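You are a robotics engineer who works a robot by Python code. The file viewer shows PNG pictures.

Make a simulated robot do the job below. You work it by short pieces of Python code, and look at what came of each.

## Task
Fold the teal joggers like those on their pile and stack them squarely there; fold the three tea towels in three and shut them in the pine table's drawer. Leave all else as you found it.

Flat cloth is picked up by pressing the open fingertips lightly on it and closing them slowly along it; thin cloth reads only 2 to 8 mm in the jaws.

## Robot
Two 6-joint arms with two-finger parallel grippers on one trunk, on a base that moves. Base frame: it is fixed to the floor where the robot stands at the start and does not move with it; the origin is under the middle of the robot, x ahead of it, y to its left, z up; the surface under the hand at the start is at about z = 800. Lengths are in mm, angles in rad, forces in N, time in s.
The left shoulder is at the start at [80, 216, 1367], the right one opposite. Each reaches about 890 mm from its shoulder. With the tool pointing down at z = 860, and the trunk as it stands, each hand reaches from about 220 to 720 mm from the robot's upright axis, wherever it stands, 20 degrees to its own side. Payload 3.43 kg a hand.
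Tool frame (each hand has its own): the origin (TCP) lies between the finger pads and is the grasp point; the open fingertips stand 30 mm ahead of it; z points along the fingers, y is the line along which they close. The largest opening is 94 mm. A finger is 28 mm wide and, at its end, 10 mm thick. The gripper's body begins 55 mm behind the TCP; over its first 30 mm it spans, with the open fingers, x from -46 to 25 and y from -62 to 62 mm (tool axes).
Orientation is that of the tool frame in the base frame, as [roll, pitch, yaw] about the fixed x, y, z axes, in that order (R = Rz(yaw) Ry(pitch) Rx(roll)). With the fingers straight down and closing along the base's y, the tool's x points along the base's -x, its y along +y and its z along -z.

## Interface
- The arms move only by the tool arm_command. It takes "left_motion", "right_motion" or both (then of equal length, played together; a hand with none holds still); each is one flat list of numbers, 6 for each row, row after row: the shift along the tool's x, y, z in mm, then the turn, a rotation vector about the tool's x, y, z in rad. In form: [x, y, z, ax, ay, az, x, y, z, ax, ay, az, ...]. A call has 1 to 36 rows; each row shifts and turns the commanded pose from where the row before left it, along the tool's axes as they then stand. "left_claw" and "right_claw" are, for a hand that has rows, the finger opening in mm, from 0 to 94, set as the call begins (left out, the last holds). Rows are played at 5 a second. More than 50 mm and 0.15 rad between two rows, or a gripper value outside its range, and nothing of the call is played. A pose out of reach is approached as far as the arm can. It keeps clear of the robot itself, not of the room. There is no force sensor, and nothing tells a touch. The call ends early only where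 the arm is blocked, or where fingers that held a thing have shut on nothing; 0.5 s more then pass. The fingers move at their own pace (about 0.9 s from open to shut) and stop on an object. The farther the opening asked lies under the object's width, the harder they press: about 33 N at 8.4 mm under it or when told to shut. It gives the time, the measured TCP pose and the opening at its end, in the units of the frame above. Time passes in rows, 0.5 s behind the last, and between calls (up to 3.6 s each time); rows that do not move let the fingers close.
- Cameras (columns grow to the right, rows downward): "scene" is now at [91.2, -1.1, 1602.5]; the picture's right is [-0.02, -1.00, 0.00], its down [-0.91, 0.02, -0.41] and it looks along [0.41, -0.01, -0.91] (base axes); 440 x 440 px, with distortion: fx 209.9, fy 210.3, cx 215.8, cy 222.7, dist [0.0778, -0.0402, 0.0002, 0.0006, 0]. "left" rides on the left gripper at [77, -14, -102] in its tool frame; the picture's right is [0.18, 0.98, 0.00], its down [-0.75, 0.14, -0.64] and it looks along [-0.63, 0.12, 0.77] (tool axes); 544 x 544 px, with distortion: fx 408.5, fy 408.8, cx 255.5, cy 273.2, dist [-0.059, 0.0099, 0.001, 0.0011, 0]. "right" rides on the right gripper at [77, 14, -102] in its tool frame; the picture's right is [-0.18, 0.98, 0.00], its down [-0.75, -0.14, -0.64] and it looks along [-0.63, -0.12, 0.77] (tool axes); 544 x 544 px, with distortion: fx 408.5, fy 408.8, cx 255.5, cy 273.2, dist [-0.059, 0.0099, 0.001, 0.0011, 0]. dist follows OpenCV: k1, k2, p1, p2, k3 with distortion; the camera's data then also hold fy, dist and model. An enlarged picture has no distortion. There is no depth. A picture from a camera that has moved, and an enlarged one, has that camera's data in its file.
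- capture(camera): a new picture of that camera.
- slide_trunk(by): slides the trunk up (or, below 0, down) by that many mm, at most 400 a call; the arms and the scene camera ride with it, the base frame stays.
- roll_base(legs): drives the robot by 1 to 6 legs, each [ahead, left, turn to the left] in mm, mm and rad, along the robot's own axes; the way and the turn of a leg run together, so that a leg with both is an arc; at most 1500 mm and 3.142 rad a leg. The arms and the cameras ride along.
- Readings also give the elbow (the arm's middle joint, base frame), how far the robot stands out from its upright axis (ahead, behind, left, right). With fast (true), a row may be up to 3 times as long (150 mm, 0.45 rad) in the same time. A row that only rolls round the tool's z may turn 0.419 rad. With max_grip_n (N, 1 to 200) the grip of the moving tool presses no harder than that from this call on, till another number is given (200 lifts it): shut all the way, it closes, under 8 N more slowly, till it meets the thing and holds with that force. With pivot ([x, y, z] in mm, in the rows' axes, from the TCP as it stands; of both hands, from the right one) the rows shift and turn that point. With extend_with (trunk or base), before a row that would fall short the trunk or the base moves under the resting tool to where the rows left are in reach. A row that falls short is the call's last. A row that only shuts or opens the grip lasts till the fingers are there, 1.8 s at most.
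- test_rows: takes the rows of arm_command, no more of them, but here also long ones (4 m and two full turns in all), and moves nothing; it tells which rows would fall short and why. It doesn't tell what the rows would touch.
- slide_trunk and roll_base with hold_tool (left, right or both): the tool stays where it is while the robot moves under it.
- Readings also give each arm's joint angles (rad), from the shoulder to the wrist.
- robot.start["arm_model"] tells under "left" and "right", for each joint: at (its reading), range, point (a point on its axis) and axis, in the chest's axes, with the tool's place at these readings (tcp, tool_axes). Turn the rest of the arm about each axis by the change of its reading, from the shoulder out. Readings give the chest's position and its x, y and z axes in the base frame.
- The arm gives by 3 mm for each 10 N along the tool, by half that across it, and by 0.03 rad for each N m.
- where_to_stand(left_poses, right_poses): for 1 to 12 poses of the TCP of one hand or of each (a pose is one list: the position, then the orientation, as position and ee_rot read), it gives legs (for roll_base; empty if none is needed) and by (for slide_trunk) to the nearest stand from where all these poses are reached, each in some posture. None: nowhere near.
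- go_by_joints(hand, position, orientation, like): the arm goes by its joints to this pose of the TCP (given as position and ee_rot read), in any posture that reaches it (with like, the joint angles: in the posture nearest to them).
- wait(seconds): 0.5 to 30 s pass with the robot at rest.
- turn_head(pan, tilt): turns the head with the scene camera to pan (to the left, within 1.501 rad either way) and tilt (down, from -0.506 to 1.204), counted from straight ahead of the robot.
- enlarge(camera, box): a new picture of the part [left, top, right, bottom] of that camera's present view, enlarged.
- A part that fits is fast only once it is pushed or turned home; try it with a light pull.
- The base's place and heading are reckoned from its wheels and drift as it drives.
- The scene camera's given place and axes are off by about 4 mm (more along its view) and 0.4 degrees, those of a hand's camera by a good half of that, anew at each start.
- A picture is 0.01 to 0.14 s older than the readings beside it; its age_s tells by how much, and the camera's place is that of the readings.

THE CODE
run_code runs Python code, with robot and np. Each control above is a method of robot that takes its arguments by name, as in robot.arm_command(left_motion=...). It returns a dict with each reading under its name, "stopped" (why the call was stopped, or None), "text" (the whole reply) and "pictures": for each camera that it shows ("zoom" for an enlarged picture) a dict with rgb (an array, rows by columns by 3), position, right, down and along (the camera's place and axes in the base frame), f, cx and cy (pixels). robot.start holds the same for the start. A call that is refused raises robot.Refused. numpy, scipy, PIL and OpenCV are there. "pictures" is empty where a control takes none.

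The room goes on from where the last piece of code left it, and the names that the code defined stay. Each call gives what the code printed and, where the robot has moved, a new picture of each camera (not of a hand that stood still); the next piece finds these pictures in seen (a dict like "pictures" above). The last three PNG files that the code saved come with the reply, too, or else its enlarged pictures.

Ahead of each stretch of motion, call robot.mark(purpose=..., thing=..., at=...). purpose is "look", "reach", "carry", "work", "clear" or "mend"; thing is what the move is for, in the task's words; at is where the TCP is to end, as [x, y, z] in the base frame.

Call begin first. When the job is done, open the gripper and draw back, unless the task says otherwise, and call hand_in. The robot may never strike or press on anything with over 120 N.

Request:
begin()

```text
The code runs in /workdir/runs/start0.
time: 0.0
left_position: [439.4, 137.6, 878.8]
left_ee_rot: [-3.136, 0.0, 3.14]
left_grip_width: 94.0
left_joint angles: [-0.211, 0.056, 0.0, 1.876, 0.005, -1.93, 0.211]
left_elbow: [135.9, 204.0, 1007.0]
right_position: [550.6, -323.8, 883.0]
right_ee_rot: [-3.142, 0.0, 3.142]
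right_grip_width: 94.0
right_joint angles: [0.225, 0.372, 0.0, 1.459, 0.0, -1.831, -0.227]
right_elbow: [242.0, -253.0, 1042.0]
trunk travel left (down, up): [-698.0, 142.0]
robot x, y, heading: [-1.1, 0.3, -0.002]
stands out: [600.0, 330.0, 300.0, 390.0]
chest position: [0.3, -0.1, 1366.4]
chest axes: [[1.0, 0.0, -0.0002], [0.0, 1.0, 0.0], [0.0002, 0.0, 1.0]]
head pan, tilt: [-0.017, 1.15]
at 0 s; pictures: scene, right, left
```

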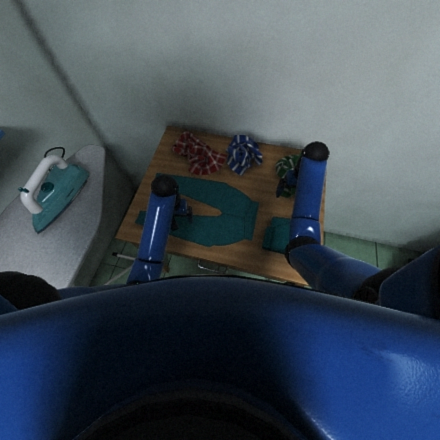

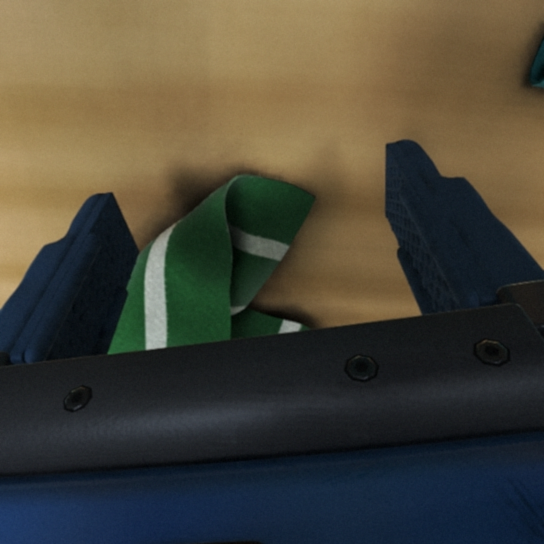

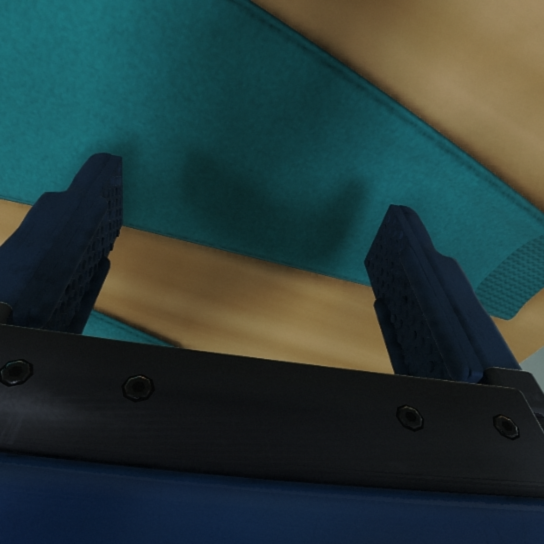

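```python
import json
print(robot.start.keys())
print({k:v for k,v in robot.start.items() if k not in ('pictures','text')})
r=robot.enlarge(camera='scene', box=[100,110,340,350])
print(r['text']); print({k:v for k,v in r['pictures']['zoom'].items() if k!='rgb'}, r['pictures']['zoom']['rgb'].shape)
```

```text
dict_keys(['stopped', 'text', 'time', 'left_position', 'left_ee_rot', 'left_grip_width', 'left_joint angles', 'left_elbow', 'right_position', 'right_ee_rot', 'right_grip_width', 'right_joint angles', 'right_elbow', 'trunk travel left (down, up)', 'robot x, y, heading', 'stands out', 'chest position', 'chest axes', 'head pan, tilt', 'pictures', 'arm_model'])
{'stopped': None, 'time': 0.0, 'left_position': [439.4, 137.6, 878.8], 'left_ee_rot': [-3.136, 0.0, 3.14], 'left_grip_width': 94.0, 'left_joint angles': [-0.211, 0.056, 0.0, 1.876, 0.005, -1.93, 0.211], 'left_elbow': [135.9, 204.0, 1007.0], 'right_position': [550.6, -323.8, 883.0], 'right_ee_rot': [-3.142, 0.0, 3.142], 'right_grip_width': 94.0, 'right_joint angles': [0.225, 0.372, 0.0, 1.459, 0.0, -1.831, -0.227], 'right_elbow': [242.0, -253.0, 1042.0], 'trunk travel left (down, up)': [-698.0, 142.0], 'robot x, y, heading': [-1.1, 0.3, -0.002], 'stands out': [600.0, 330.0, 300.0, 390.0], 'chest position': [0.3, -0.1, 1366.4], 'chest axes': [[1.0, 0.0, -0.0002], [0.0, 1.0, 0.0], [0.0002, 0.0, 1.0]], 'head pan, tilt': [-0.017, 1.15], 'arm_model': {'left': {'at': [-0.21136, 0.05568, 0.0, 1.87553, 0.00471, -1.93016, 0.21066], 'range': [[-1.8675, 1.8675], [-1.15192, 2.16421], [0.0, 0.0], [0.03491, 2.56563], [-2.86234, 2.86234], [-2.00713, 2.00713], [-3.00197, 3.00197]], 'point': [[79.7, 215.7, 102.1], [79.7, 215.7, 0.2], [85.6, 214.4, -108.3], [135.6, 203.7, -359.6], [241.4, 181.0, -358.4], [438.9, 138.6, -282.2], [438.9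, 138.3, -352.2]], 'axis': [[-0.0002, 0.0, 1.0], [-0.2097, -0.9778, 0.0], [0.0, 0.0, 0.0], [-0.2097, -0.9778, 0.0], [-0.9149, 0.1962, -0.3528], [-0.2114, -0.9774, 0.0044], [-0.0002, 0.0046, 1.0]], 'slides': [False, False, False, False, False, False, False], 'tcp': [439.0, 137.7, -487.2], 'tool_axes': [[-1.0, 0.0023, -0.0002], [0.0023, 1.0, -0.0045], [0.0002, -0.0046, -1.0]]}, 'right': {'at': [0.22602, 0.37176, 0.0, 1.45944, 0.0, -1.83085, -0.22619], 'range': [[-1.8675, 1.8675], [-1.15192, 2.16421], [0.0, 0.0], [0.03491, 2.56563], [-2.86234, 2.86234], [-2.00713, 2.00713], [-3.00197, 3.00197]], 'point': [[79.7, -215.6, 102.1], [79.7, -215.6, 0.2], [118.2, -224.4, -101.1], [241.7, -252.8, -324.0], [346.7, -277.0, -333.5], [550.0, -323.7, -277.9], [550.1, -323.7, -347.9]], 'axis': [[0.0002, 0.0, -1.0], [-0.2241, -0.9746, 0.0], [0.0, 0.0, 0.0], [-0.2241, -0.9746, 0.0], [0.9417, -0.2165, 0.2577], [-0.2241, -0.9746, -0.0001], [0.0007, -0.0001, -1.0]], 'slides': [False, False, False, False, False, False, False], 'tcp': [550.2, -323.7, -482.9], 'tool_axes': [[-1.0, -0.0002, -0.0007], [-0.0002, 1.0, -0.0001], [0.0007, -0.0001, -1.0]]}}}
1.87 times; it has an f, cx and cy of its own
{'position': array([ 9.1200e+01, -1.1000e+00,  1.6025e+03]), 'right': array([-0.0169, -0.9999,  0.    ]), 'down': array([-0.913 ,  0.0154, -0.4076]), 'along': array([ 0.4076, -0.0068, -0.9131]), 'f': 392.7, 'cx': 212.6, 'cy': 207.0, 'age_s': 0.021} (440, 440, 3)
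at 0 s; pictures: 002_zoom.png
```

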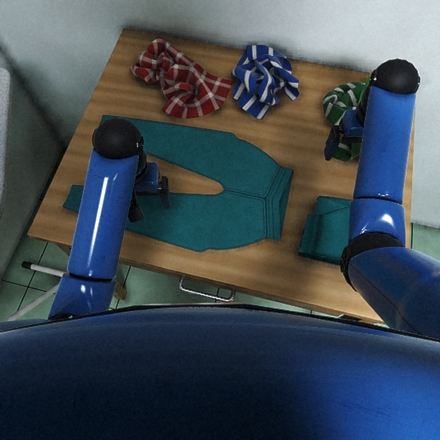

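```python
from PIL import Image
import cv2
from scipy.spatial.transform import Rotation as Rot
def zoom(cam, box, name=None, scale=2):
    r=robot.enlarge(camera=cam, box=list(map(int,box)))
    p=r['pictures']['zoom']
    if name:
        im=Image.fromarray(p['rgb']); im=im.resize((im.width*scale,im.height*scale),Image.LANCZOS); im.save(name)
    return p
z1=zoom('scene',[230,180,330,280],'a.png')
z2=zoom('scene',[160,110,320,270],'b.png')
z3=zoom('scene',[100,150,260,310],'c.png')
for z in (z1,z2,z3): print(z['f'],z['cx'],z['cy'])
```

```text
929.1 -59.2 188.1
585.3 154.6 308.3
584.9 317.0 200.2
at 0 s; pictures: a.png, b.png, c.png
```

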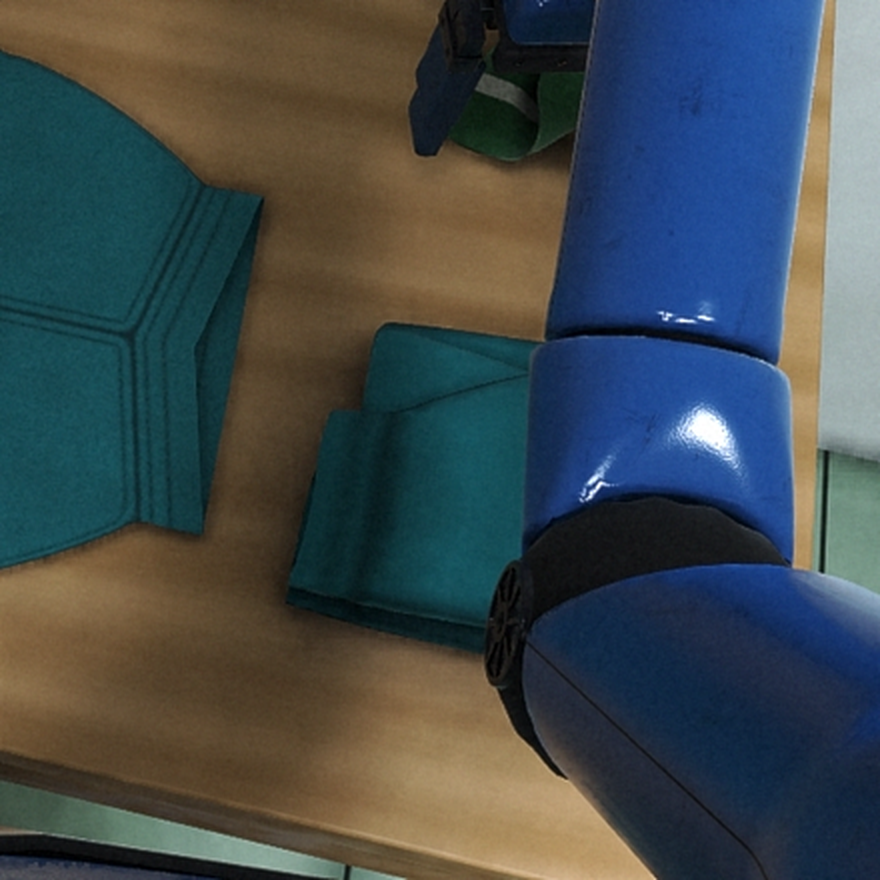

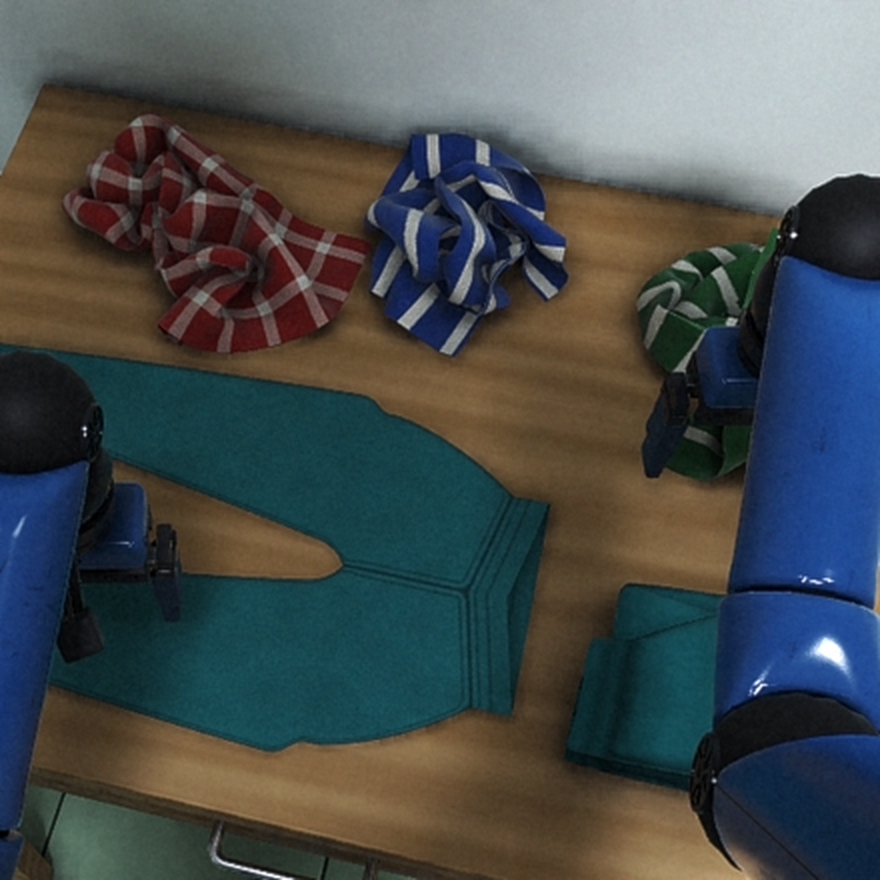

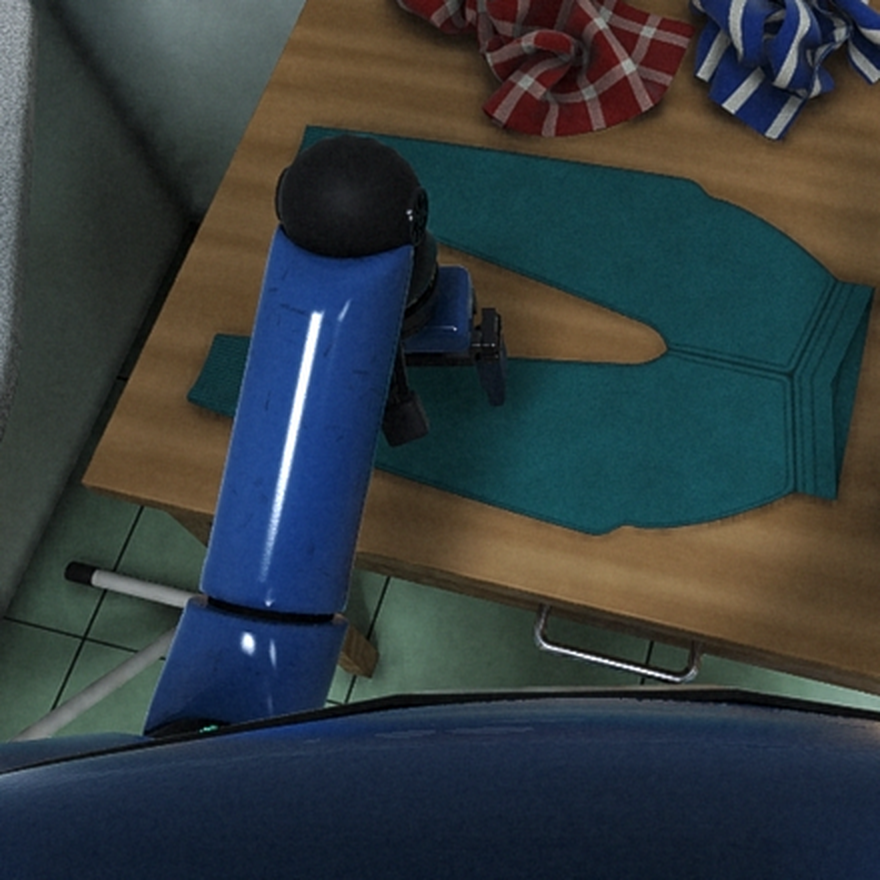

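```python
from PIL import ImageDraw
def ray(p,u,v):
    return np.array(p['along'])+np.array(p['right'])*(u-p['cx'])/p['f']+np.array(p['down'])*(v-p['cy'])/p['f']
def hit(p,u,v,z=800):
    d=ray(p,u,v); o=np.array(p['position']); return o+d*(z-o[2])/d[2]
def proj(p,P):
    d=np.asarray(P,float)-np.array(p['position'])
    zz=d@np.array(p['along'])
    return np.stack([p['cx']+p['f']*(d@np.array(p['right']))/zz, p['cy']+p['f']*(d@np.array(p['down']))/zz],-1), zz
def ortho(ps, x0,x1,y0,y1, z=800, s=1.0, name=None, grid=50, T=None, gain=1.3):
    # image: up = +x, left = +y ; T: optional (origin xy, yaw) of a frame
    H=int((x1-x0)*s); W=int((y1-y0)*s)
    xs=x1-(np.arange(H)+.5)/s; ys=y1-(np.arange(W)+.5)/s
    X,Y=np.meshgrid(xs,ys,indexing='ij')
    if T is not None:
        o,a=T; X,Y=o[0]+np.cos(a)*X-np.sin(a)*Y, o[1]+np.sin(a)*X+np.cos(a)*Y
    P=np.stack([X,Y,np.full_like(X,z)],-1)
    out=np.zeros((H,W,3),np.uint8)
    for p in ps:
        uv,zz=proj(p,P); h,w=p['rgb'].shape[:2]
        m=(zz>0)&(uv[...,0]>=0)&(uv[...,0]<=w-1)&(uv[...,1]>=0)&(uv[...,1]<=h-1)
        im=cv2.remap(np.ascontiguousarray(p['rgb']),uv[...,0].astype(np.float32),uv[...,1].astype(np.float32),cv2.INTER_CUBIC)
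        out[m]=im[m]
    out=np.clip(out.astype(float)*gain,0,255).astype(np.uint8)
    raw=out.copy()
    if name:
        im=Image.fromarray(out); d=ImageDraw.Draw(im,'RGBA')
        if grid:
            for x in range(int(np.ceil(x0/grid))*grid,int(x1)+1,grid):
                d.line([(0,(x1-x)*s),(W,(x1-x)*s)],fill=(255,255,255,60)); d.text((2,(x1-x)*s-11),str(x),fill=(255,255,0,255))
            for y in range(int(np.ceil(y0/grid))*grid,int(y1)+1,grid):
                d.line([((y1-y)*s,0),((y1-y)*s,H)],fill=(255,255,255,60)); d.text(((y1-y)*s+2,2),str(y),fill=(255,255,0,255))
        im.save(name)
    return raw
z0=zoom('scene',[100,110,340,350])
z4=zoom('scene',[220,110,340,230])
ortho([z0,z3,z2,z4,z1],150,950,-550,500,s=1.1,name='o.png')
print(hit(z3,83/2,485/2),hit(z2,44/2,84/2),hit(z2,780/2,217/2), hit(z1,825/2,1),hit(z1,818/2,560/2))
```

```text
[388.7876423  395.04037935 800.        ] [1003.07750742  233.50277386  800.        ] [ 829.94002258 -430.57741833  800.        ] [ 654.07486787 -500.8851897   800.        ] [ 351.09975917 -429.66046318  800.        ]
at 0 s; pictures: o.png
```

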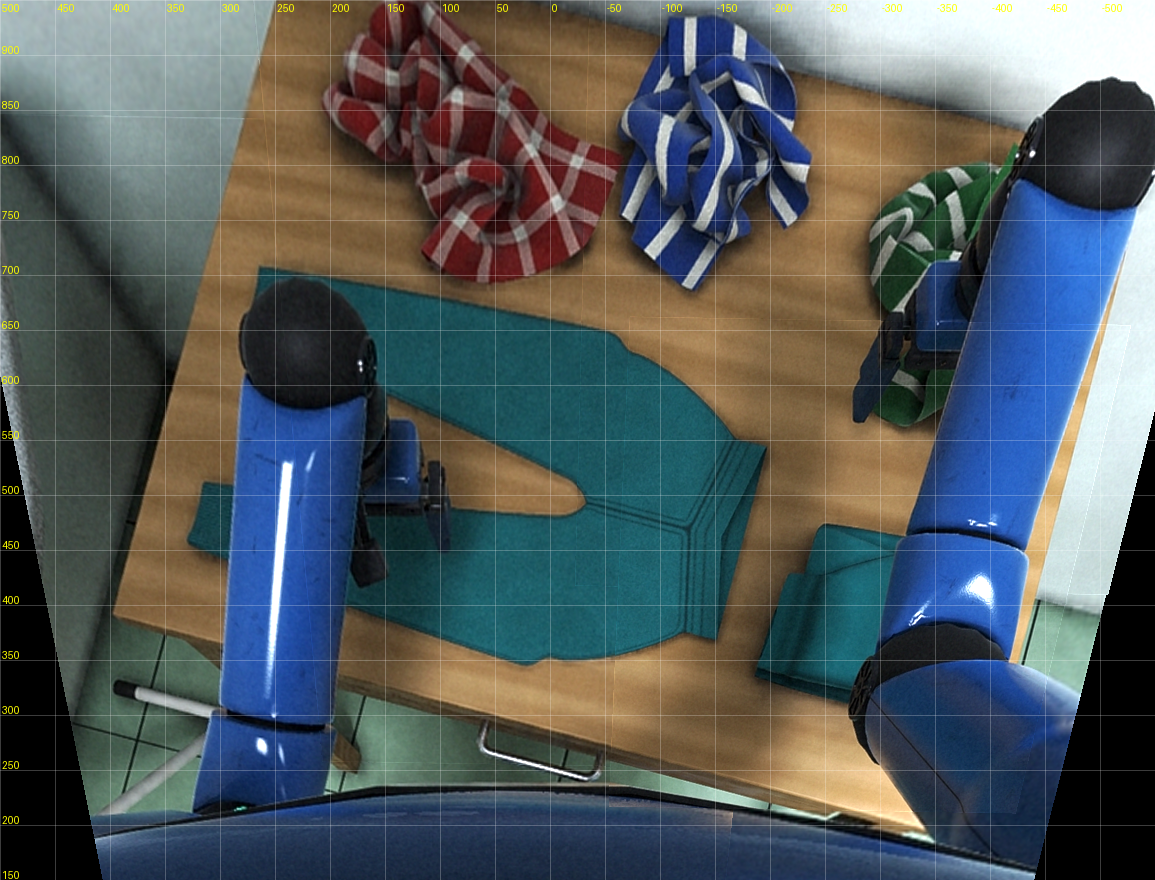

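```python
from scipy.spatial.transform import Slerp
from scipy.optimize import least_squares
D0=np.diag([-1.,1.,-1.])
def Rz(a): return Rot.from_euler('z',a).as_matrix()
def Ry(a): return Rot.from_euler('y',a).as_matrix()
def Rx(a): return Rot.from_euler('x',a).as_matrix()
def eul(R): return Rot.from_matrix(R).as_euler('xyz')
def fromeul(e): return Rot.from_euler('xyz',e).as_matrix()
S={'r':robot.start}
CMD={}
def meas(h,r=None):
    r=r or S['r']; return np.array(r[h+'_position'],float), fromeul(r[h+'_ee_rot'])
def sync(hs=('left','right')):
    for h in hs: CMD[h]=meas(h)
sync()
AM=robot.start['arm_model']
def fk(h,q):
    m=AM[h]; R=np.eye(3); t=np.zeros(3); pts=[]
    for i in range(7):
        p=np.array(m['point'][i]); pts.append(R@p+t)
        a=np.array(m['axis'][i])
        if np.linalg.norm(a)<.5: continue
        Ri=Rot.from_rotvec(a/np.linalg.norm(a)*(q[i]-m['at'][i])).as_matrix()
        t=R@(p-Ri@p)+t; R=R@Ri
    return R@np.array(m['tcp'])+t, R@np.array(m['tool_axes']).T, pts
def chest(r=None):
    r=r or S['r']; return np.array(r['chest position'],float), np.array(r['chest axes'],float).T
def ik(h,p,R,q0=None,dz=0,ch=None):
    c,C=ch or chest(); c=c+np.array([0,0,dz])
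    pl=C.T@(np.asarray(p)-c); Rl=C.T@R
    q0=np.array(q0 if q0 is not None else S['r'][h+'_joint angles'],float)
    idx=[0,1,3,4,5,6]; rg=np.array(AM[h]['range'])[idx]
    def f(x):
        q=np.zeros(7); q[idx]=x; pp,RR,_=fk(h,q)
        return np.r_[pp-pl,200*Rot.from_matrix(RR@Rl.T).as_rotvec()]
    s=least_squares(f,np.clip(q0[idx],rg[:,0]+1e-3,rg[:,1]-1e-3),bounds=(rg[:,0],rg[:,1]),max_nfev=60)
    q=np.zeros(7); q[idx]=s.x
    return q,np.linalg.norm(s.fun),[C@x+c for x in fk(h,q)[2]]
for h in ('left','right'):
    q,e,pts=ik(h,*meas(h)); print(h,q.round(3),round(e,2),pts[3].round())
def status(r=None):
    r=r or S['r']
    print('t',r['time'],'stopped',r['stopped'])
    for h in ('left','right'):
        p,R=meas(h,r); print(h,p,np.round(r[h+'_ee_rot'],3),'w',r[h+'_grip_width'],'err',(p-CMD[h][0]).round(1),'q',r[h+'_joint angles'])
def rows_from(h,poses):
    p,R=CMD[h]; out=[]
    for pp,RR in poses:
        out+=list(R.T@(pp-p))+list(Rot.from_matrix(R.T@RR).as_rotvec()); p,R=pp,RR
    return [float(x) for x in out]
def path(h,wps,n=None,step=40,astep=0.12,smooth=True,start=None):
    """poses through waypoints [(p,R)..], spaced evenly, eased at both ends"""
    P=[start or CMD[h]]+[(np.array(p,float),R) for p,R in wps]
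    d=[max(np.linalg.norm(P[i+1][0]-P[i][0])/step, Rot.from_matrix(P[i][1].T@P[i+1][1]).magnitude()/astep,1e-6) for i in range(len(P)-1)]
    s=np.r_[0,np.cumsum(d)]
    if n is None: n=max(1,int(np.ceil(s[-1]*(1.2 if smooth else 1))))
    u=np.arange(1,n+1)/n
    if smooth: u=u-0.2*np.sin(2*np.pi*u)/(2*np.pi)
    u=np.clip(u*s[-1],0,s[-1])
    sl=Slerp(s,Rot.from_matrix([x[1] for x in P]))
    pos=np.stack([np.interp(u,s,[x[0][k] for x in P]) for k in range(3)],-1)
    return [(pos[i],sl(u[i]).as_matrix()) for i in range(n)]
def check(h,poses,dz=0,verbose=True):
    q=None; worst=0; 
    for i,(p,R) in enumerate(poses):
        q,e,pts=ik(h,p,R,q,dz); 
        if e>2 and verbose: print('  unreachable',h,i,p.round(),round(e,1),q.round(2))
        worst=max(worst,e)
    return worst,q
def play(L=None,Rr=None,lc=None,rc=None,show=True,**kw):
    n=max(len(L or []),len(Rr or []))
    if L is not None: L=list(L)+[L[-1] if L else CMD['left']]*(n-len(L))
    if Rr is not None: Rr=list(Rr)+[Rr[-1] if Rr else CMD['right']]*(n-len(Rr))
    for a in range(0,n,36):
        args=dict(kw)
        if L is not None:
            args['left_motion']=rows_from('left',L[a:a+36])
            if lc is not None: args['left_claw']=lc
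        if Rr is not None:
            args['right_motion']=rows_from('right',Rr[a:a+36])
            if rc is not None: args['right_claw']=rc
        r=robot.arm_command(**args); S['r']=r
        if L is not None: CMD['left']=L[a:a+36][-1]
        if Rr is not None: CMD['right']=Rr[a:a+36][-1]
        if r['stopped']:
            print('STOPPED',r['text']); status(); sync(); raise RuntimeError('stopped')
    if show: status()
    return r
def both(lw=None,rw=None,step=40,astep=0.12,n=None,smooth=True):
    ns=[len(path(h,w,step=step,astep=astep,smooth=smooth)) for h,w in (('left',lw),('right',rw)) if w]
    n=n or max(ns)
    return (path('left',lw,n,step,astep,smooth) if lw else None, path('right',rw,n,step,astep,smooth) if rw else None)
def move(lw=None,rw=None,lc=None,rc=None,step=40,astep=0.12,n=None,show=True,**kw):
    L,Rr=both(lw,rw,step,astep,n)
    for h,P in (('left',L),('right',Rr)):
        if P and check(h,P)[0]>4: raise RuntimeError('not reachable')
    return play(L,Rr,lc,rc,show,**kw)
for h,p,R in (('left',[330,380,930],Rz(0.3)@D0),('right',[300,-540,930],Rz(-0.5)@D0)):
    q,e,pts=ik(h,np.array(p),R); print(h,q.round(2),round(e,1),pts[3].round(),pts[5].round())
print(hit(z3,360/2,670/2,0), hit(z3,70/2,572/2,15))
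print(robot.test_rows(left_motion=[0,0,-10,0,0,0])['text'])
```

```text
left [-0.211  0.056  0.     1.874  0.006 -1.929  0.211] 0.0 [ 136.  204. 1007.]
right [ 0.226  0.373  0.     1.457  0.    -1.83  -0.226] 0.0 [ 242. -253. 1042.]
left [ 0.58 -0.13  0.    2.21 -0.   -2.01 -0.28] 17.4 [  70.  209. 1002.] [ 317.  372. 1125.]
right [ 0.97  0.13  0.    1.92  0.   -2.01 -0.47] 12.1 [ 128. -286. 1012.] [ 295. -533. 1128.]
[411.27777361 366.41685186   0.        ] [551.05276066 778.1255469   15.        ]
every row is in reach
at 0 s; pictures: scene
```

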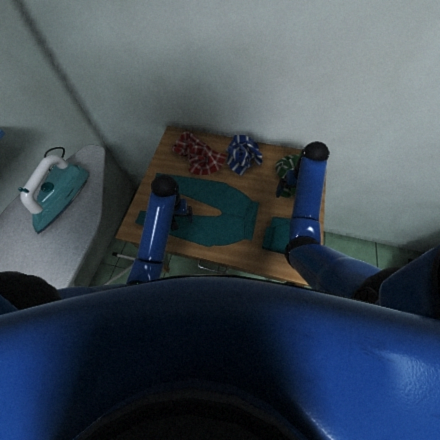

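```python
YAW=-0.256
robot.mark(purpose='reach',thing='teal joggers',at=[500,355,895])
# arc leg that ends about 79 mm along the table's edge
a=YAW; tgt=Rz(a)[:2,:2]@np.array([0,79.])
M=np.array([[np.sin(a),-(1-np.cos(a))],[1-np.cos(a),np.sin(a)]])/a
leg=np.linalg.solve(M,tgt); print(tgt,leg)
r=robot.roll_base(legs=[[float(leg[0]),float(leg[1]),a]]); S['r']=r; sync(); print(r['text'])
def rb():
    x,y,h=S['r']['robot x, y, heading']; return np.array([x,y,0.]),h
def RP(x,y,z):
    o,h=rb(); return o+Rz(h)@np.array([x,y,z],float)
def RR(yaw=0,pitch=0):
    o,h=rb(); return Rz(h+yaw)@Ry(-pitch)@D0
move([(RP(410,400,895),RR(0,0.1))],[(RP(370,-540,895),RR(0,0.1))])
```

```text
[20.00382271 76.42543475] [10.112      78.56808268]
time: 1.8
left_position: [479.2, 102.2, 878.4]
left_ee_rot: [-3.136, 0.0, 2.89]
left_grip_width: 94.0
left_joint angles: [-0.211, 0.056, 0.0, 1.876, 0.005, -1.93, 0.211]
left_elbow: [201.0, 240.0, 1007.0]
right_position: [473.2, -372.5, 883.6]
right_ee_rot: [-3.14, 0.0, 2.892]
right_grip_width: 94.0
right_joint angles: [0.225, 0.372, 0.0, 1.459, 0.0, -1.831, -0.227]
right_elbow: [191.0, -228.0, 1042.0]
trunk travel left (down, up): [-698.0, 142.0]
robot x, y, heading: [17.2, 76.7, -0.255]
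stands out: [600.0, 360.0, 350.0, 380.0]
chest position: [20.1, 77.6, 1366.4]
chest axes: [[0.969, -0.2469, -0.0005], [0.2469, 0.969, -0.0011], [0.0008, 0.0009, 1.0]]
head pan, tilt: [-0.017, 1.15]
t 4.0 stopped None
left [514.1 360.  896.2] [-3.14   0.098  2.885] w 94.0 err [-0.7 -0.3  1.2] q [0.532, 0.045, 0.0, 1.939, 0.054, -1.902, -0.518]
right [ 237.7 -540.8  894.6] [3.136 0.101 2.89 ] w 94.0 err [-1.3 -1.6 -0.4] q [0.895, 0.211, 0.0, 1.726, 0.086, -1.876, -0.866]
at 4 s; pictures: scene, right, left
```

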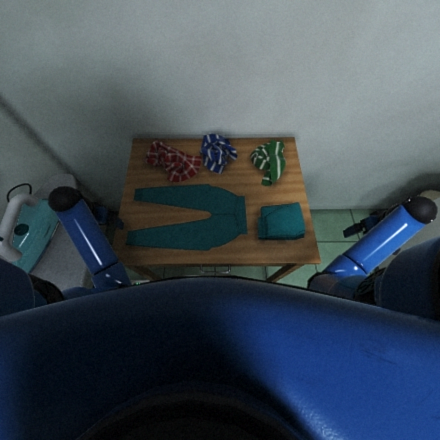

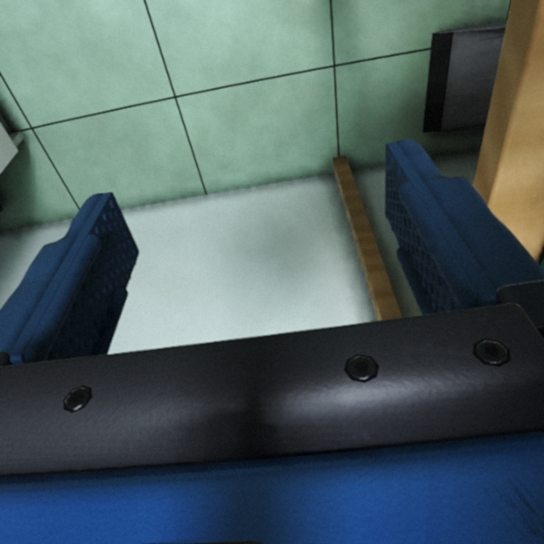

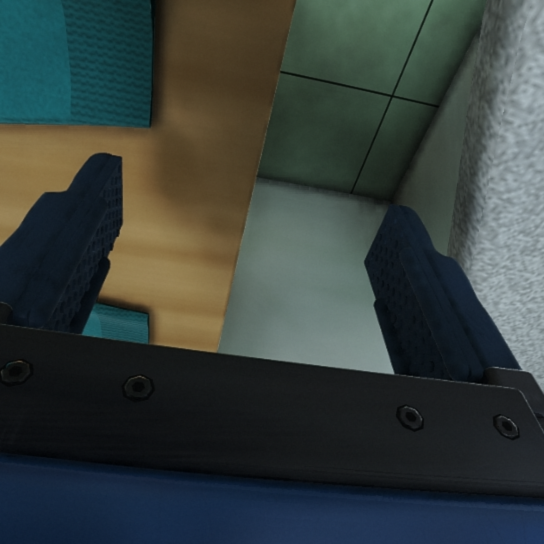

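```python
TF=(np.array([20.,77.,0.]),-0.255)   # work frame: square to the table
def W(x,y,z): return TF[0]+Rz(TF[1])@np.array([x,y,z],float)
def toW(p): return (np.asarray(p,float)-TF[0])@Rz(TF[1])
def WR(yaw=0,pitch=0,roll=0): return Rz(TF[1])@Rx(roll)@Ry(-pitch)@Rz(yaw)@D0
def hw(p,u,v,z=800): return toW(hit(p,u,v,z)).round(1)
def table_view(name='o.png',z=800,s=1.3,boxes=None,ext=(250,950,-450,450)):
    boxes=boxes or [[100,110,340,350],[105,120,225,240],[205,120,325,240],[105,175,225,295],[205,175,325,295]]
    zs=[zoom('scene',b) for b in boxes]
    raw=ortho(zs,*ext,z=z,s=s,name=name,T=TF)
    return zs,raw
zs,raw=table_view()
zp=zoom('scene',[245,185,318,258],'a.png')
zb=zoom('scene',[0,150,160,310],'b.png')
left0=seen['left']; right0=seen['right']
```

```text
at 4 s; pictures: o.png, a.png, b.png
```

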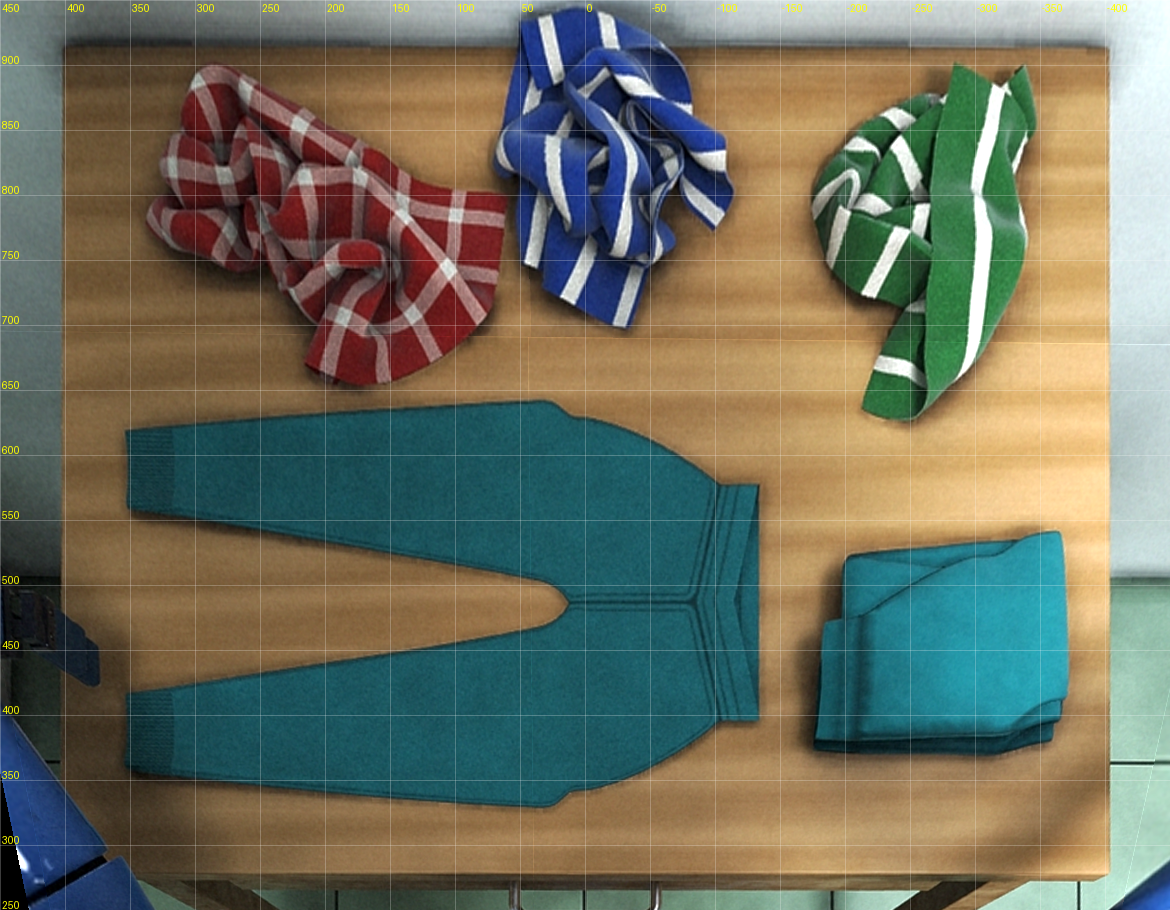

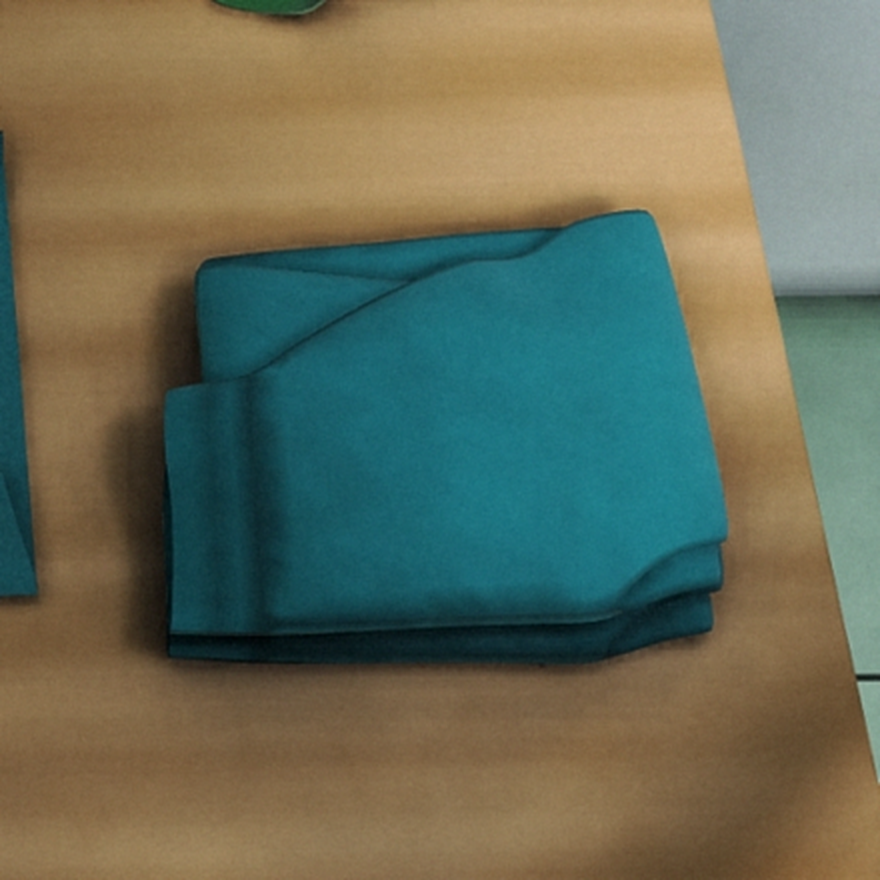

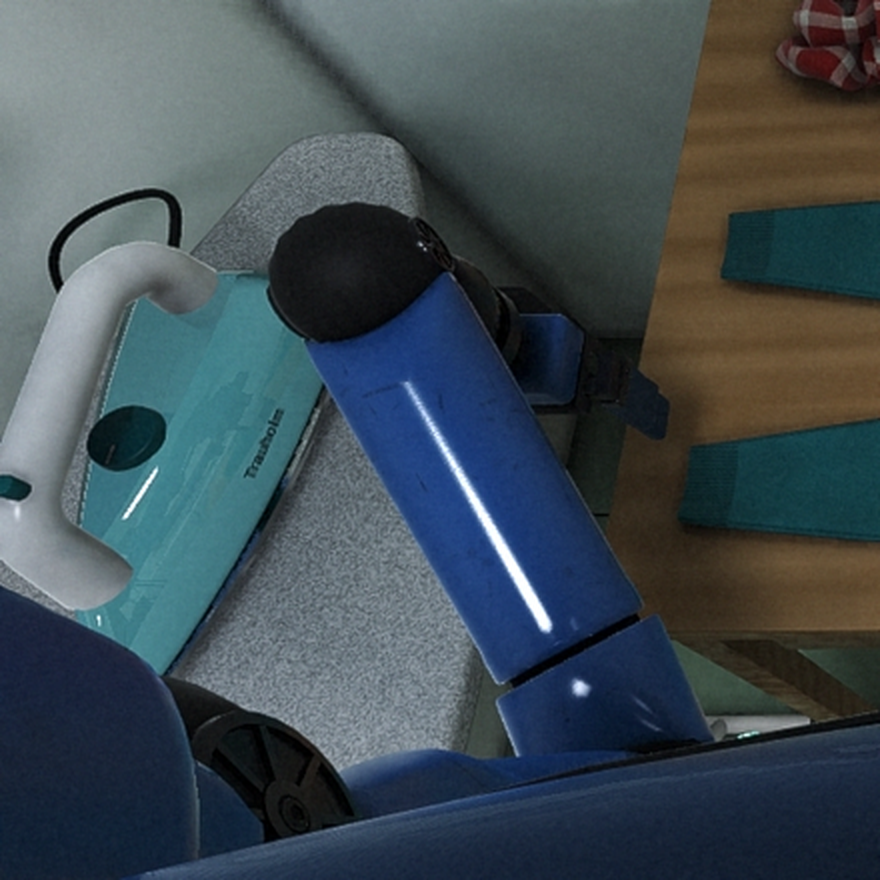

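```python
print({k:v for k,v in left0.items() if k!='rgb'})
def ray(p,u,v):
    if p.get('dist') is not None:
        K=np.array([[p['f'],0,p['cx']],[0,p.get('fy',p['f']),p['cy']],[0,0,1.]])
        x,y=cv2.undistortPoints(np.array([[[u,v]]],float),K,np.array(p['dist'],float))[0,0]
    else: x,y=(u-p['cx'])/p['f'],(v-p['cy'])/p['f']
    return np.array(p['along'])+np.array(p['right'])*x+np.array(p['down'])*y
def proj(p,P):
    d=np.asarray(P,float)-np.array(p['position'])
    zz=d@np.array(p['along']); x=(d@np.array(p['right']))/zz; y=(d@np.array(p['down']))/zz
    if p.get('dist') is not None:
        k1,k2,p1,p2,k3=p['dist']; r2=np.minimum(x*x+y*y,2.5); g=1+k1*r2+k2*r2*r2
        x,y=x*g+2*p1*x*y+p2*(r2+2*x*x), y*g+p1*(r2+2*y*y)+2*p2*x*y
    return np.stack([p['cx']+p['f']*x, p['cy']+p.get('fy',p['f'])*y],-1), zz
def tri(*obs):
    A=np.zeros((3,3)); b=np.zeros(3); rs=[]
    for p,u,v in obs:
        d=ray(p,u,v); d/=np.linalg.norm(d); M=np.eye(3)-np.outer(d,d); o=np.array(p['position'])
        A+=M; b+=M@o; rs.append((M,o))
    X=np.linalg.solve(A,b); return toW(X).round(1), [round(float(np.linalg.norm(M@(X-o))),1) for M,o in rs]
print('near cuff inner corner', hw(left0,151,127), hw(zb,691/2,446/2), tri((left0,151,127),(zb,691/2,446/2)))
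print('far cuff inner corner', hw(left0,149,314), hw(zb,722/2,278/2), tri((left0,149,314),(zb,722/2,278/2)))
for z in (850,900,950,1000):
    print(z,'hand',hw(left0,485,0,z),hw(left0,448,250,z),'scene',hw(zb,417/2,170/2,z),hw(zb,480/2,640/2,z))
for z in (900,950): print('iron',z,hw(zb,330/2,390/2,z),hw(zb,170/2,675/2,z))
print('nose',tri((z0,0,67),(zb,385/2,135/2)))
def tipT(p,h,u,v,r=None):
    pp,R=meas(h,r); o=R.T@(np.array(p['position'])-pp); d=R.T@ray(p,u,v); return (o+d*(30-o[2])/d[2]).round(1)
print(tipT(left0,'left',122,157),tipT(left0,'left',391,205),tipT(left0,'left',97,153),tipT(left0,'left',410,207))
```

```text
{'position': array([426.5, 368.3, 989.3]), 'right': array([ 0.0706,  0.9973, -0.0201]), 'down': array([ 0.7019, -0.0352,  0.7113]), 'along': array([ 0.7087, -0.0643, -0.7026]), 'f': 408.5, 'cx': 255.5, 'cy': 273.2, 'fy': 408.8, 'dist': array([-0.059 ,  0.0099,  0.001 ,  0.0011,  0.    ]), 'model': 'radial', 'age_s': 0.022}
near cuff inner corner [419.  346.7 800. ] [416.2 352.3 800. ] (array([413.3, 348.5, 809.3]), [0.8, 0.8])
far cuff inner corner [567.5 346.1 800. ] [558.4 350.3 800. ] (array([554.1, 347.4, 809.1]), [1.2, 1.2])
850 hand [333.  452.5 850. ] [426.2 491.1 850. ] scene [627.7 577.3 850. ] [262.7 445.1 850. ]
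900 hand [328.3 428.1 900. ] [388.  452.8 900. ] scene [592.  538.9 900. ] [251.3 415.4 900. ]
950 hand [323.6 403.6 950. ] [349.9 414.5 950. ] scene [556.3 500.4 950. ] [239.8 385.7 950. ]
1000 hand [ 318.9  379.2 1000. ] [ 311.7  376.2 1000. ] scene [ 520.6  462.  1000. ] [ 228.4  356.1 1000. ]
iron 900 [418.2 552.3 900. ] [232.5 594.7 900. ]
iron 950 [394.8 512.9 950. ] [222.4 552.3 950. ]
nose (array([ 529.4,  469.5, 1023.6]), [0.1, 0.1])
[ 12.  -48.5  30. ] [11.3 49.  30. ] [ 12.  -56.9  30. ] [11.9 56.3 30. ]
at 4 s; pictures: none, as the robot has not moved
```

```python
s0=robot.start['pictures']['scene']; s1=robot.capture(camera='scene')['pictures']['scene']
a=Image.fromarray(s0['rgb']).crop((0,130,130,300)).resize((650,850),Image.BICUBIC)
b=Image.fromarray(s1['rgb']).crop((0,130,130,300)).resize((650,850),Image.BICUBIC)
c=Image.new('RGB',(1300,850)); c.paste(a,(0,0)); c.paste(b,(650,0)); c=c.point(lambda v:min(255,int(v*1.5))); c.save('a.png')
zl=zoom('left',[272,0,544,400],'b.png')
```

```text
at 4 s; pictures: a.png, b.png
```

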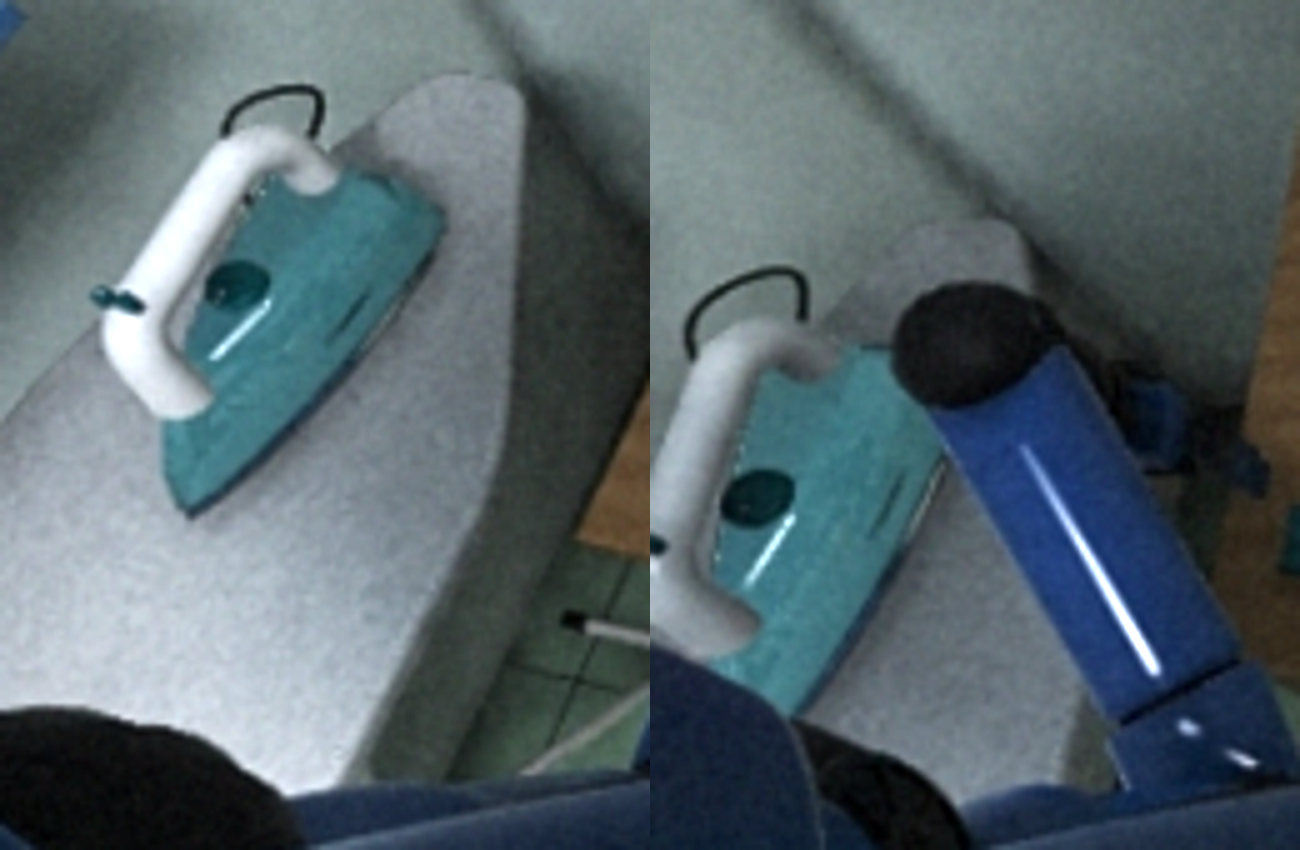

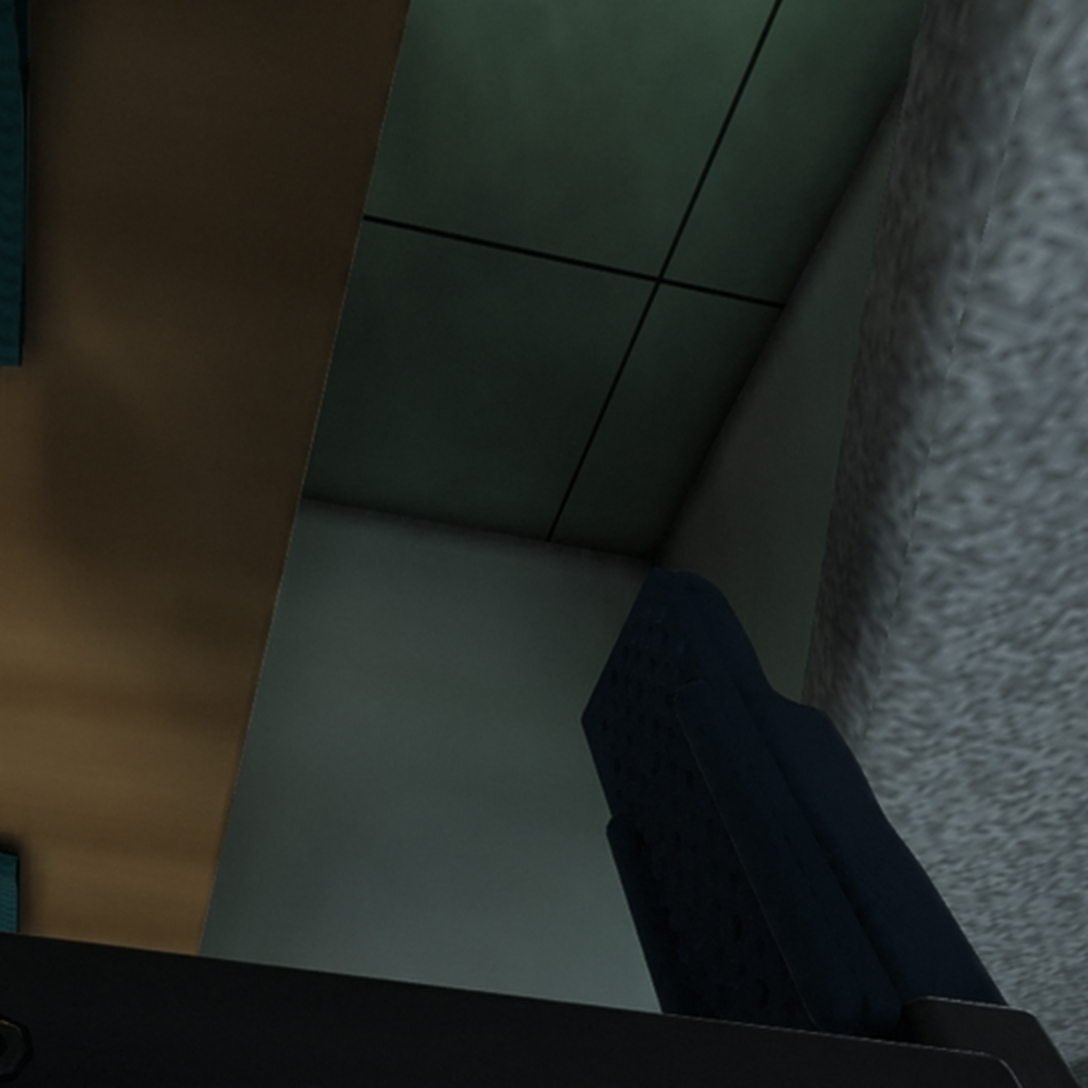

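```python
f0=lambda u,v:(s0,u/5-.5,v/5+130-.5); f1=lambda u,v:(s1,(u-650)/5-.5,v/5+130-.5)
print('dial',tri(f0(238,286),f1(758,498)))
print('nose',tri(f0(512,82),f1(1008,222)))
print('logo',tri(f0(348,318),f1(888,505)))
for z in (830,850,870,890):
    print(z,[toW(hit(*f0(u,v),z)).round() for u,v in ((523,100),(515,350),(490,490),(420,630),(340,780))], hw(zl,820/2,600/2,z),hw(zl,925/2,0,z))
```

```text
dial (array([362.4, 619. , 959.2]), [0.1, 0.1])
nose (array([587.4, 528. , 948.4]), [1.4, 1.4])
logo (array([372.3, 567.7, 921.5]), [0.1, 0.1])
830 [array([662., 616., 830.]), array([415., 507., 830.]), array([295., 469., 830.]), array([180., 467., 830.]), array([ 71., 467., 830.])] [421.  498.2 830. ] [334.1 462.5 830. ]
850 [array([648., 598., 850.]), array([407., 492., 850.]), array([289., 456., 850.]), array([178., 453., 850.]), array([ 72., 454., 850.])] [408.3 483.9 850. ] [332.3 452.7 850. ]
870 [array([633., 581., 870.]), array([398., 477., 870.]), array([284., 442., 870.]), array([176., 440., 870.]), array([ 72., 440., 870.])] [395.6 469.6 870. ] [330.5 442.9 870. ]
890 [array([618., 564., 890.]), array([390., 463., 890.]), array([279., 428., 890.]), array([173., 426., 890.]), array([ 73., 427., 890.])] [382.9 455.3 890. ] [328.7 433.1 890. ]
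at 4 s; pictures: none, as the robot has not moved
```

```python
def st():
    r=S['r']; print('t',r['time'],r['stopped'] or '')
    for h in ('left','right'):
        p,R=meas(h,r); print(h,'W',toW(p).round(1),'w',r[h+'_grip_width'],'err',((p-CMD[h][0])@Rz(TF[1])).round(1),'rot err',Rot.from_matrix(R@CMD[h][1].T).as_rotvec().round(3),'q',np.round(r[h+'_joint angles'],2))
status=lambda r=None: st()
def mark(purpose,thing,p): robot.mark(purpose=purpose,thing=thing,at=[float(round(x)) for x in p])
PI=np.pi
for h,p,R in (('left',W(363,335,870),WR(-PI/2)),('left',W(363,335,830),WR(-PI/2)),('right',W(370,-60,870),WR(PI/2)),('right',W(400,-370,905),WR(1.0,0.15)),('left',W(620,335,845),WR(-PI/2,-0.1)),('right',W(610,-60,845),WR(PI/2,-0.1))):
    q,e,pts=ik(h,p,R); print(h,q.round(2),round(e,1),toW(pts[3]).round())
mark('reach','teal joggers',W(366,335,865))
move([(W(395,355,890),WR(-0.3,0.1)),(W(366,335,865),WR(-PI/2,0.0))],[(W(400,-370,905),WR(1.0,0.15))],lc=40,rc=40)
```

```text
left [ 0.39 -0.11  0.    2.02 -0.   -1.92 -1.97] 0.0 [  76.  214. 1002.]
left [ 0.39 -0.13  0.    1.91 -0.   -1.79 -1.97] 0.0 [  70.  212. 1002.]
right [-0.49 -0.05  0.    1.97 -0.   -1.92 -1.08] 0.0 [  96. -208. 1003.]
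right [ 0.49 -0.03  0.    2.05  0.07 -1.89 -1.46] 0.0 [ 103. -228. 1003.]
left [ 0.2   0.7   0.    0.78 -0.02 -1.58 -1.78] 0.0 [ 334.  270. 1113.]
right [-0.27  0.68  0.    0.81  0.03 -1.59 -1.3 ] 0.0 [ 328. -146. 1109.]
t 7.6 
left W [366.2 334.4 865.9] w 40.1 err [ 0.2 -0.6  0.9] rot err [ 0.     0.    -0.004] q [ 0.39 -0.1   0.    2.01  0.   -1.9  -1.96]
right W [ 399.4 -371.   904.9] w 39.6 err [-0.6 -1.  -0.1] rot err [-0.003  0.001 -0.002] q [ 0.5  -0.03  0.    2.05  0.07 -1.89 -1.46]
at 8 s; pictures: scene, right, left
```

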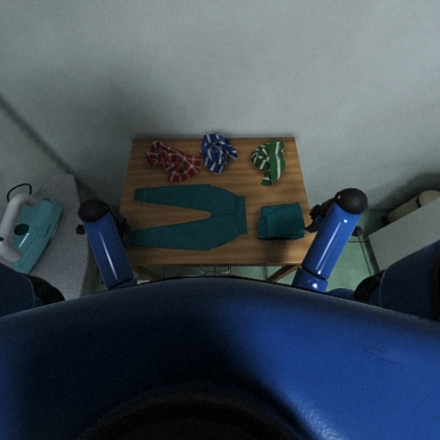

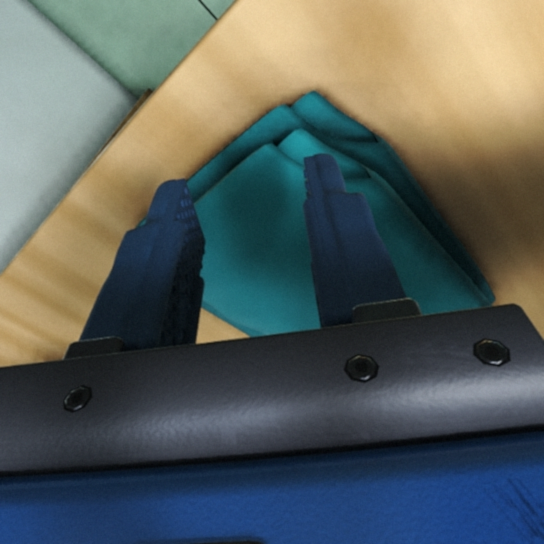

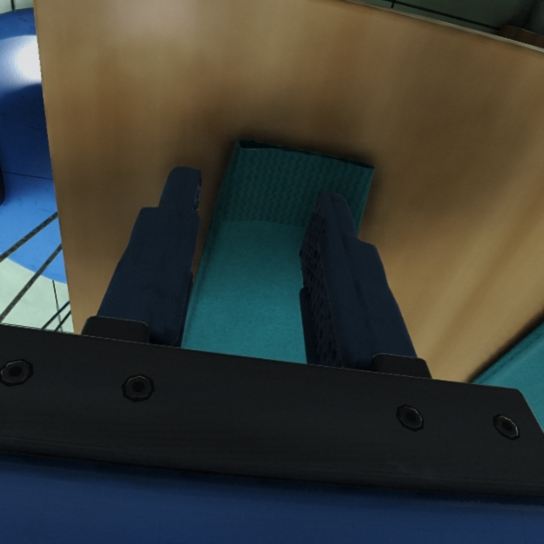

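```python
left1=seen['left']; right1=seen['right']
zl=zoom('left',[150,90,420,360],'a.png',2); zr=zoom('right',[170,60,510,400],'b.png',2)
print('cuff inner corner',tri((left0,151,127),(left1,374,168)), hw(left1,374,168,803), 'outer',hw(left1,238,141,803))
print('tips',tipT(left1,'left',200,169),tipT(left1,'left',175,167),tipT(left1,'left',322,192),tipT(left1,'left',343,194))
print('pile corners', tri((right1,313,91),(zp,712/2,630/2)), tri((right1,298,129),(zp,726/2,540/2)), tri((right1,493,304),(zp,168/2,657/2)))
print('table edges', hw(left0,297,0), hw(left0,218,351), hw(left1,340,0), hw(left1,544,50), hw(left1,35,0), hw(left1,73,330), hw(right1,237,0),hw(right1,0,277))
```

```text
cuff inner corner (array([410.1, 350.1, 817.6]), [0.3, 0.3]) [416.1 343.9 803. ] outer [356.4 344.9 803. ]
tips [ 11.4 -22.2  30. ] [ 10.6 -30.8  30. ] [10.7 21.8 30. ] [11.3 29.5 30. ]
pile corners (array([ 383.4, -364.7,  788.5]), [0.8, 0.8]) (array([ 399. , -362.3,  815.9]), [6.6, 6.6]) (array([ 372.7, -175.6,  803.2]), [1.1, 1.1])
table edges [353.2 403.5 800. ] [604.7 402.3 800. ] [383.2 400.8 800. ] [463.5 401.3 800. ] [277.8 382.6 800. ] [275.3 208.7 800. ] [ 379.7 -419.8  800. ] [ 656.2 -418.   800. ]
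at 8 s; pictures: a.png, b.png
```

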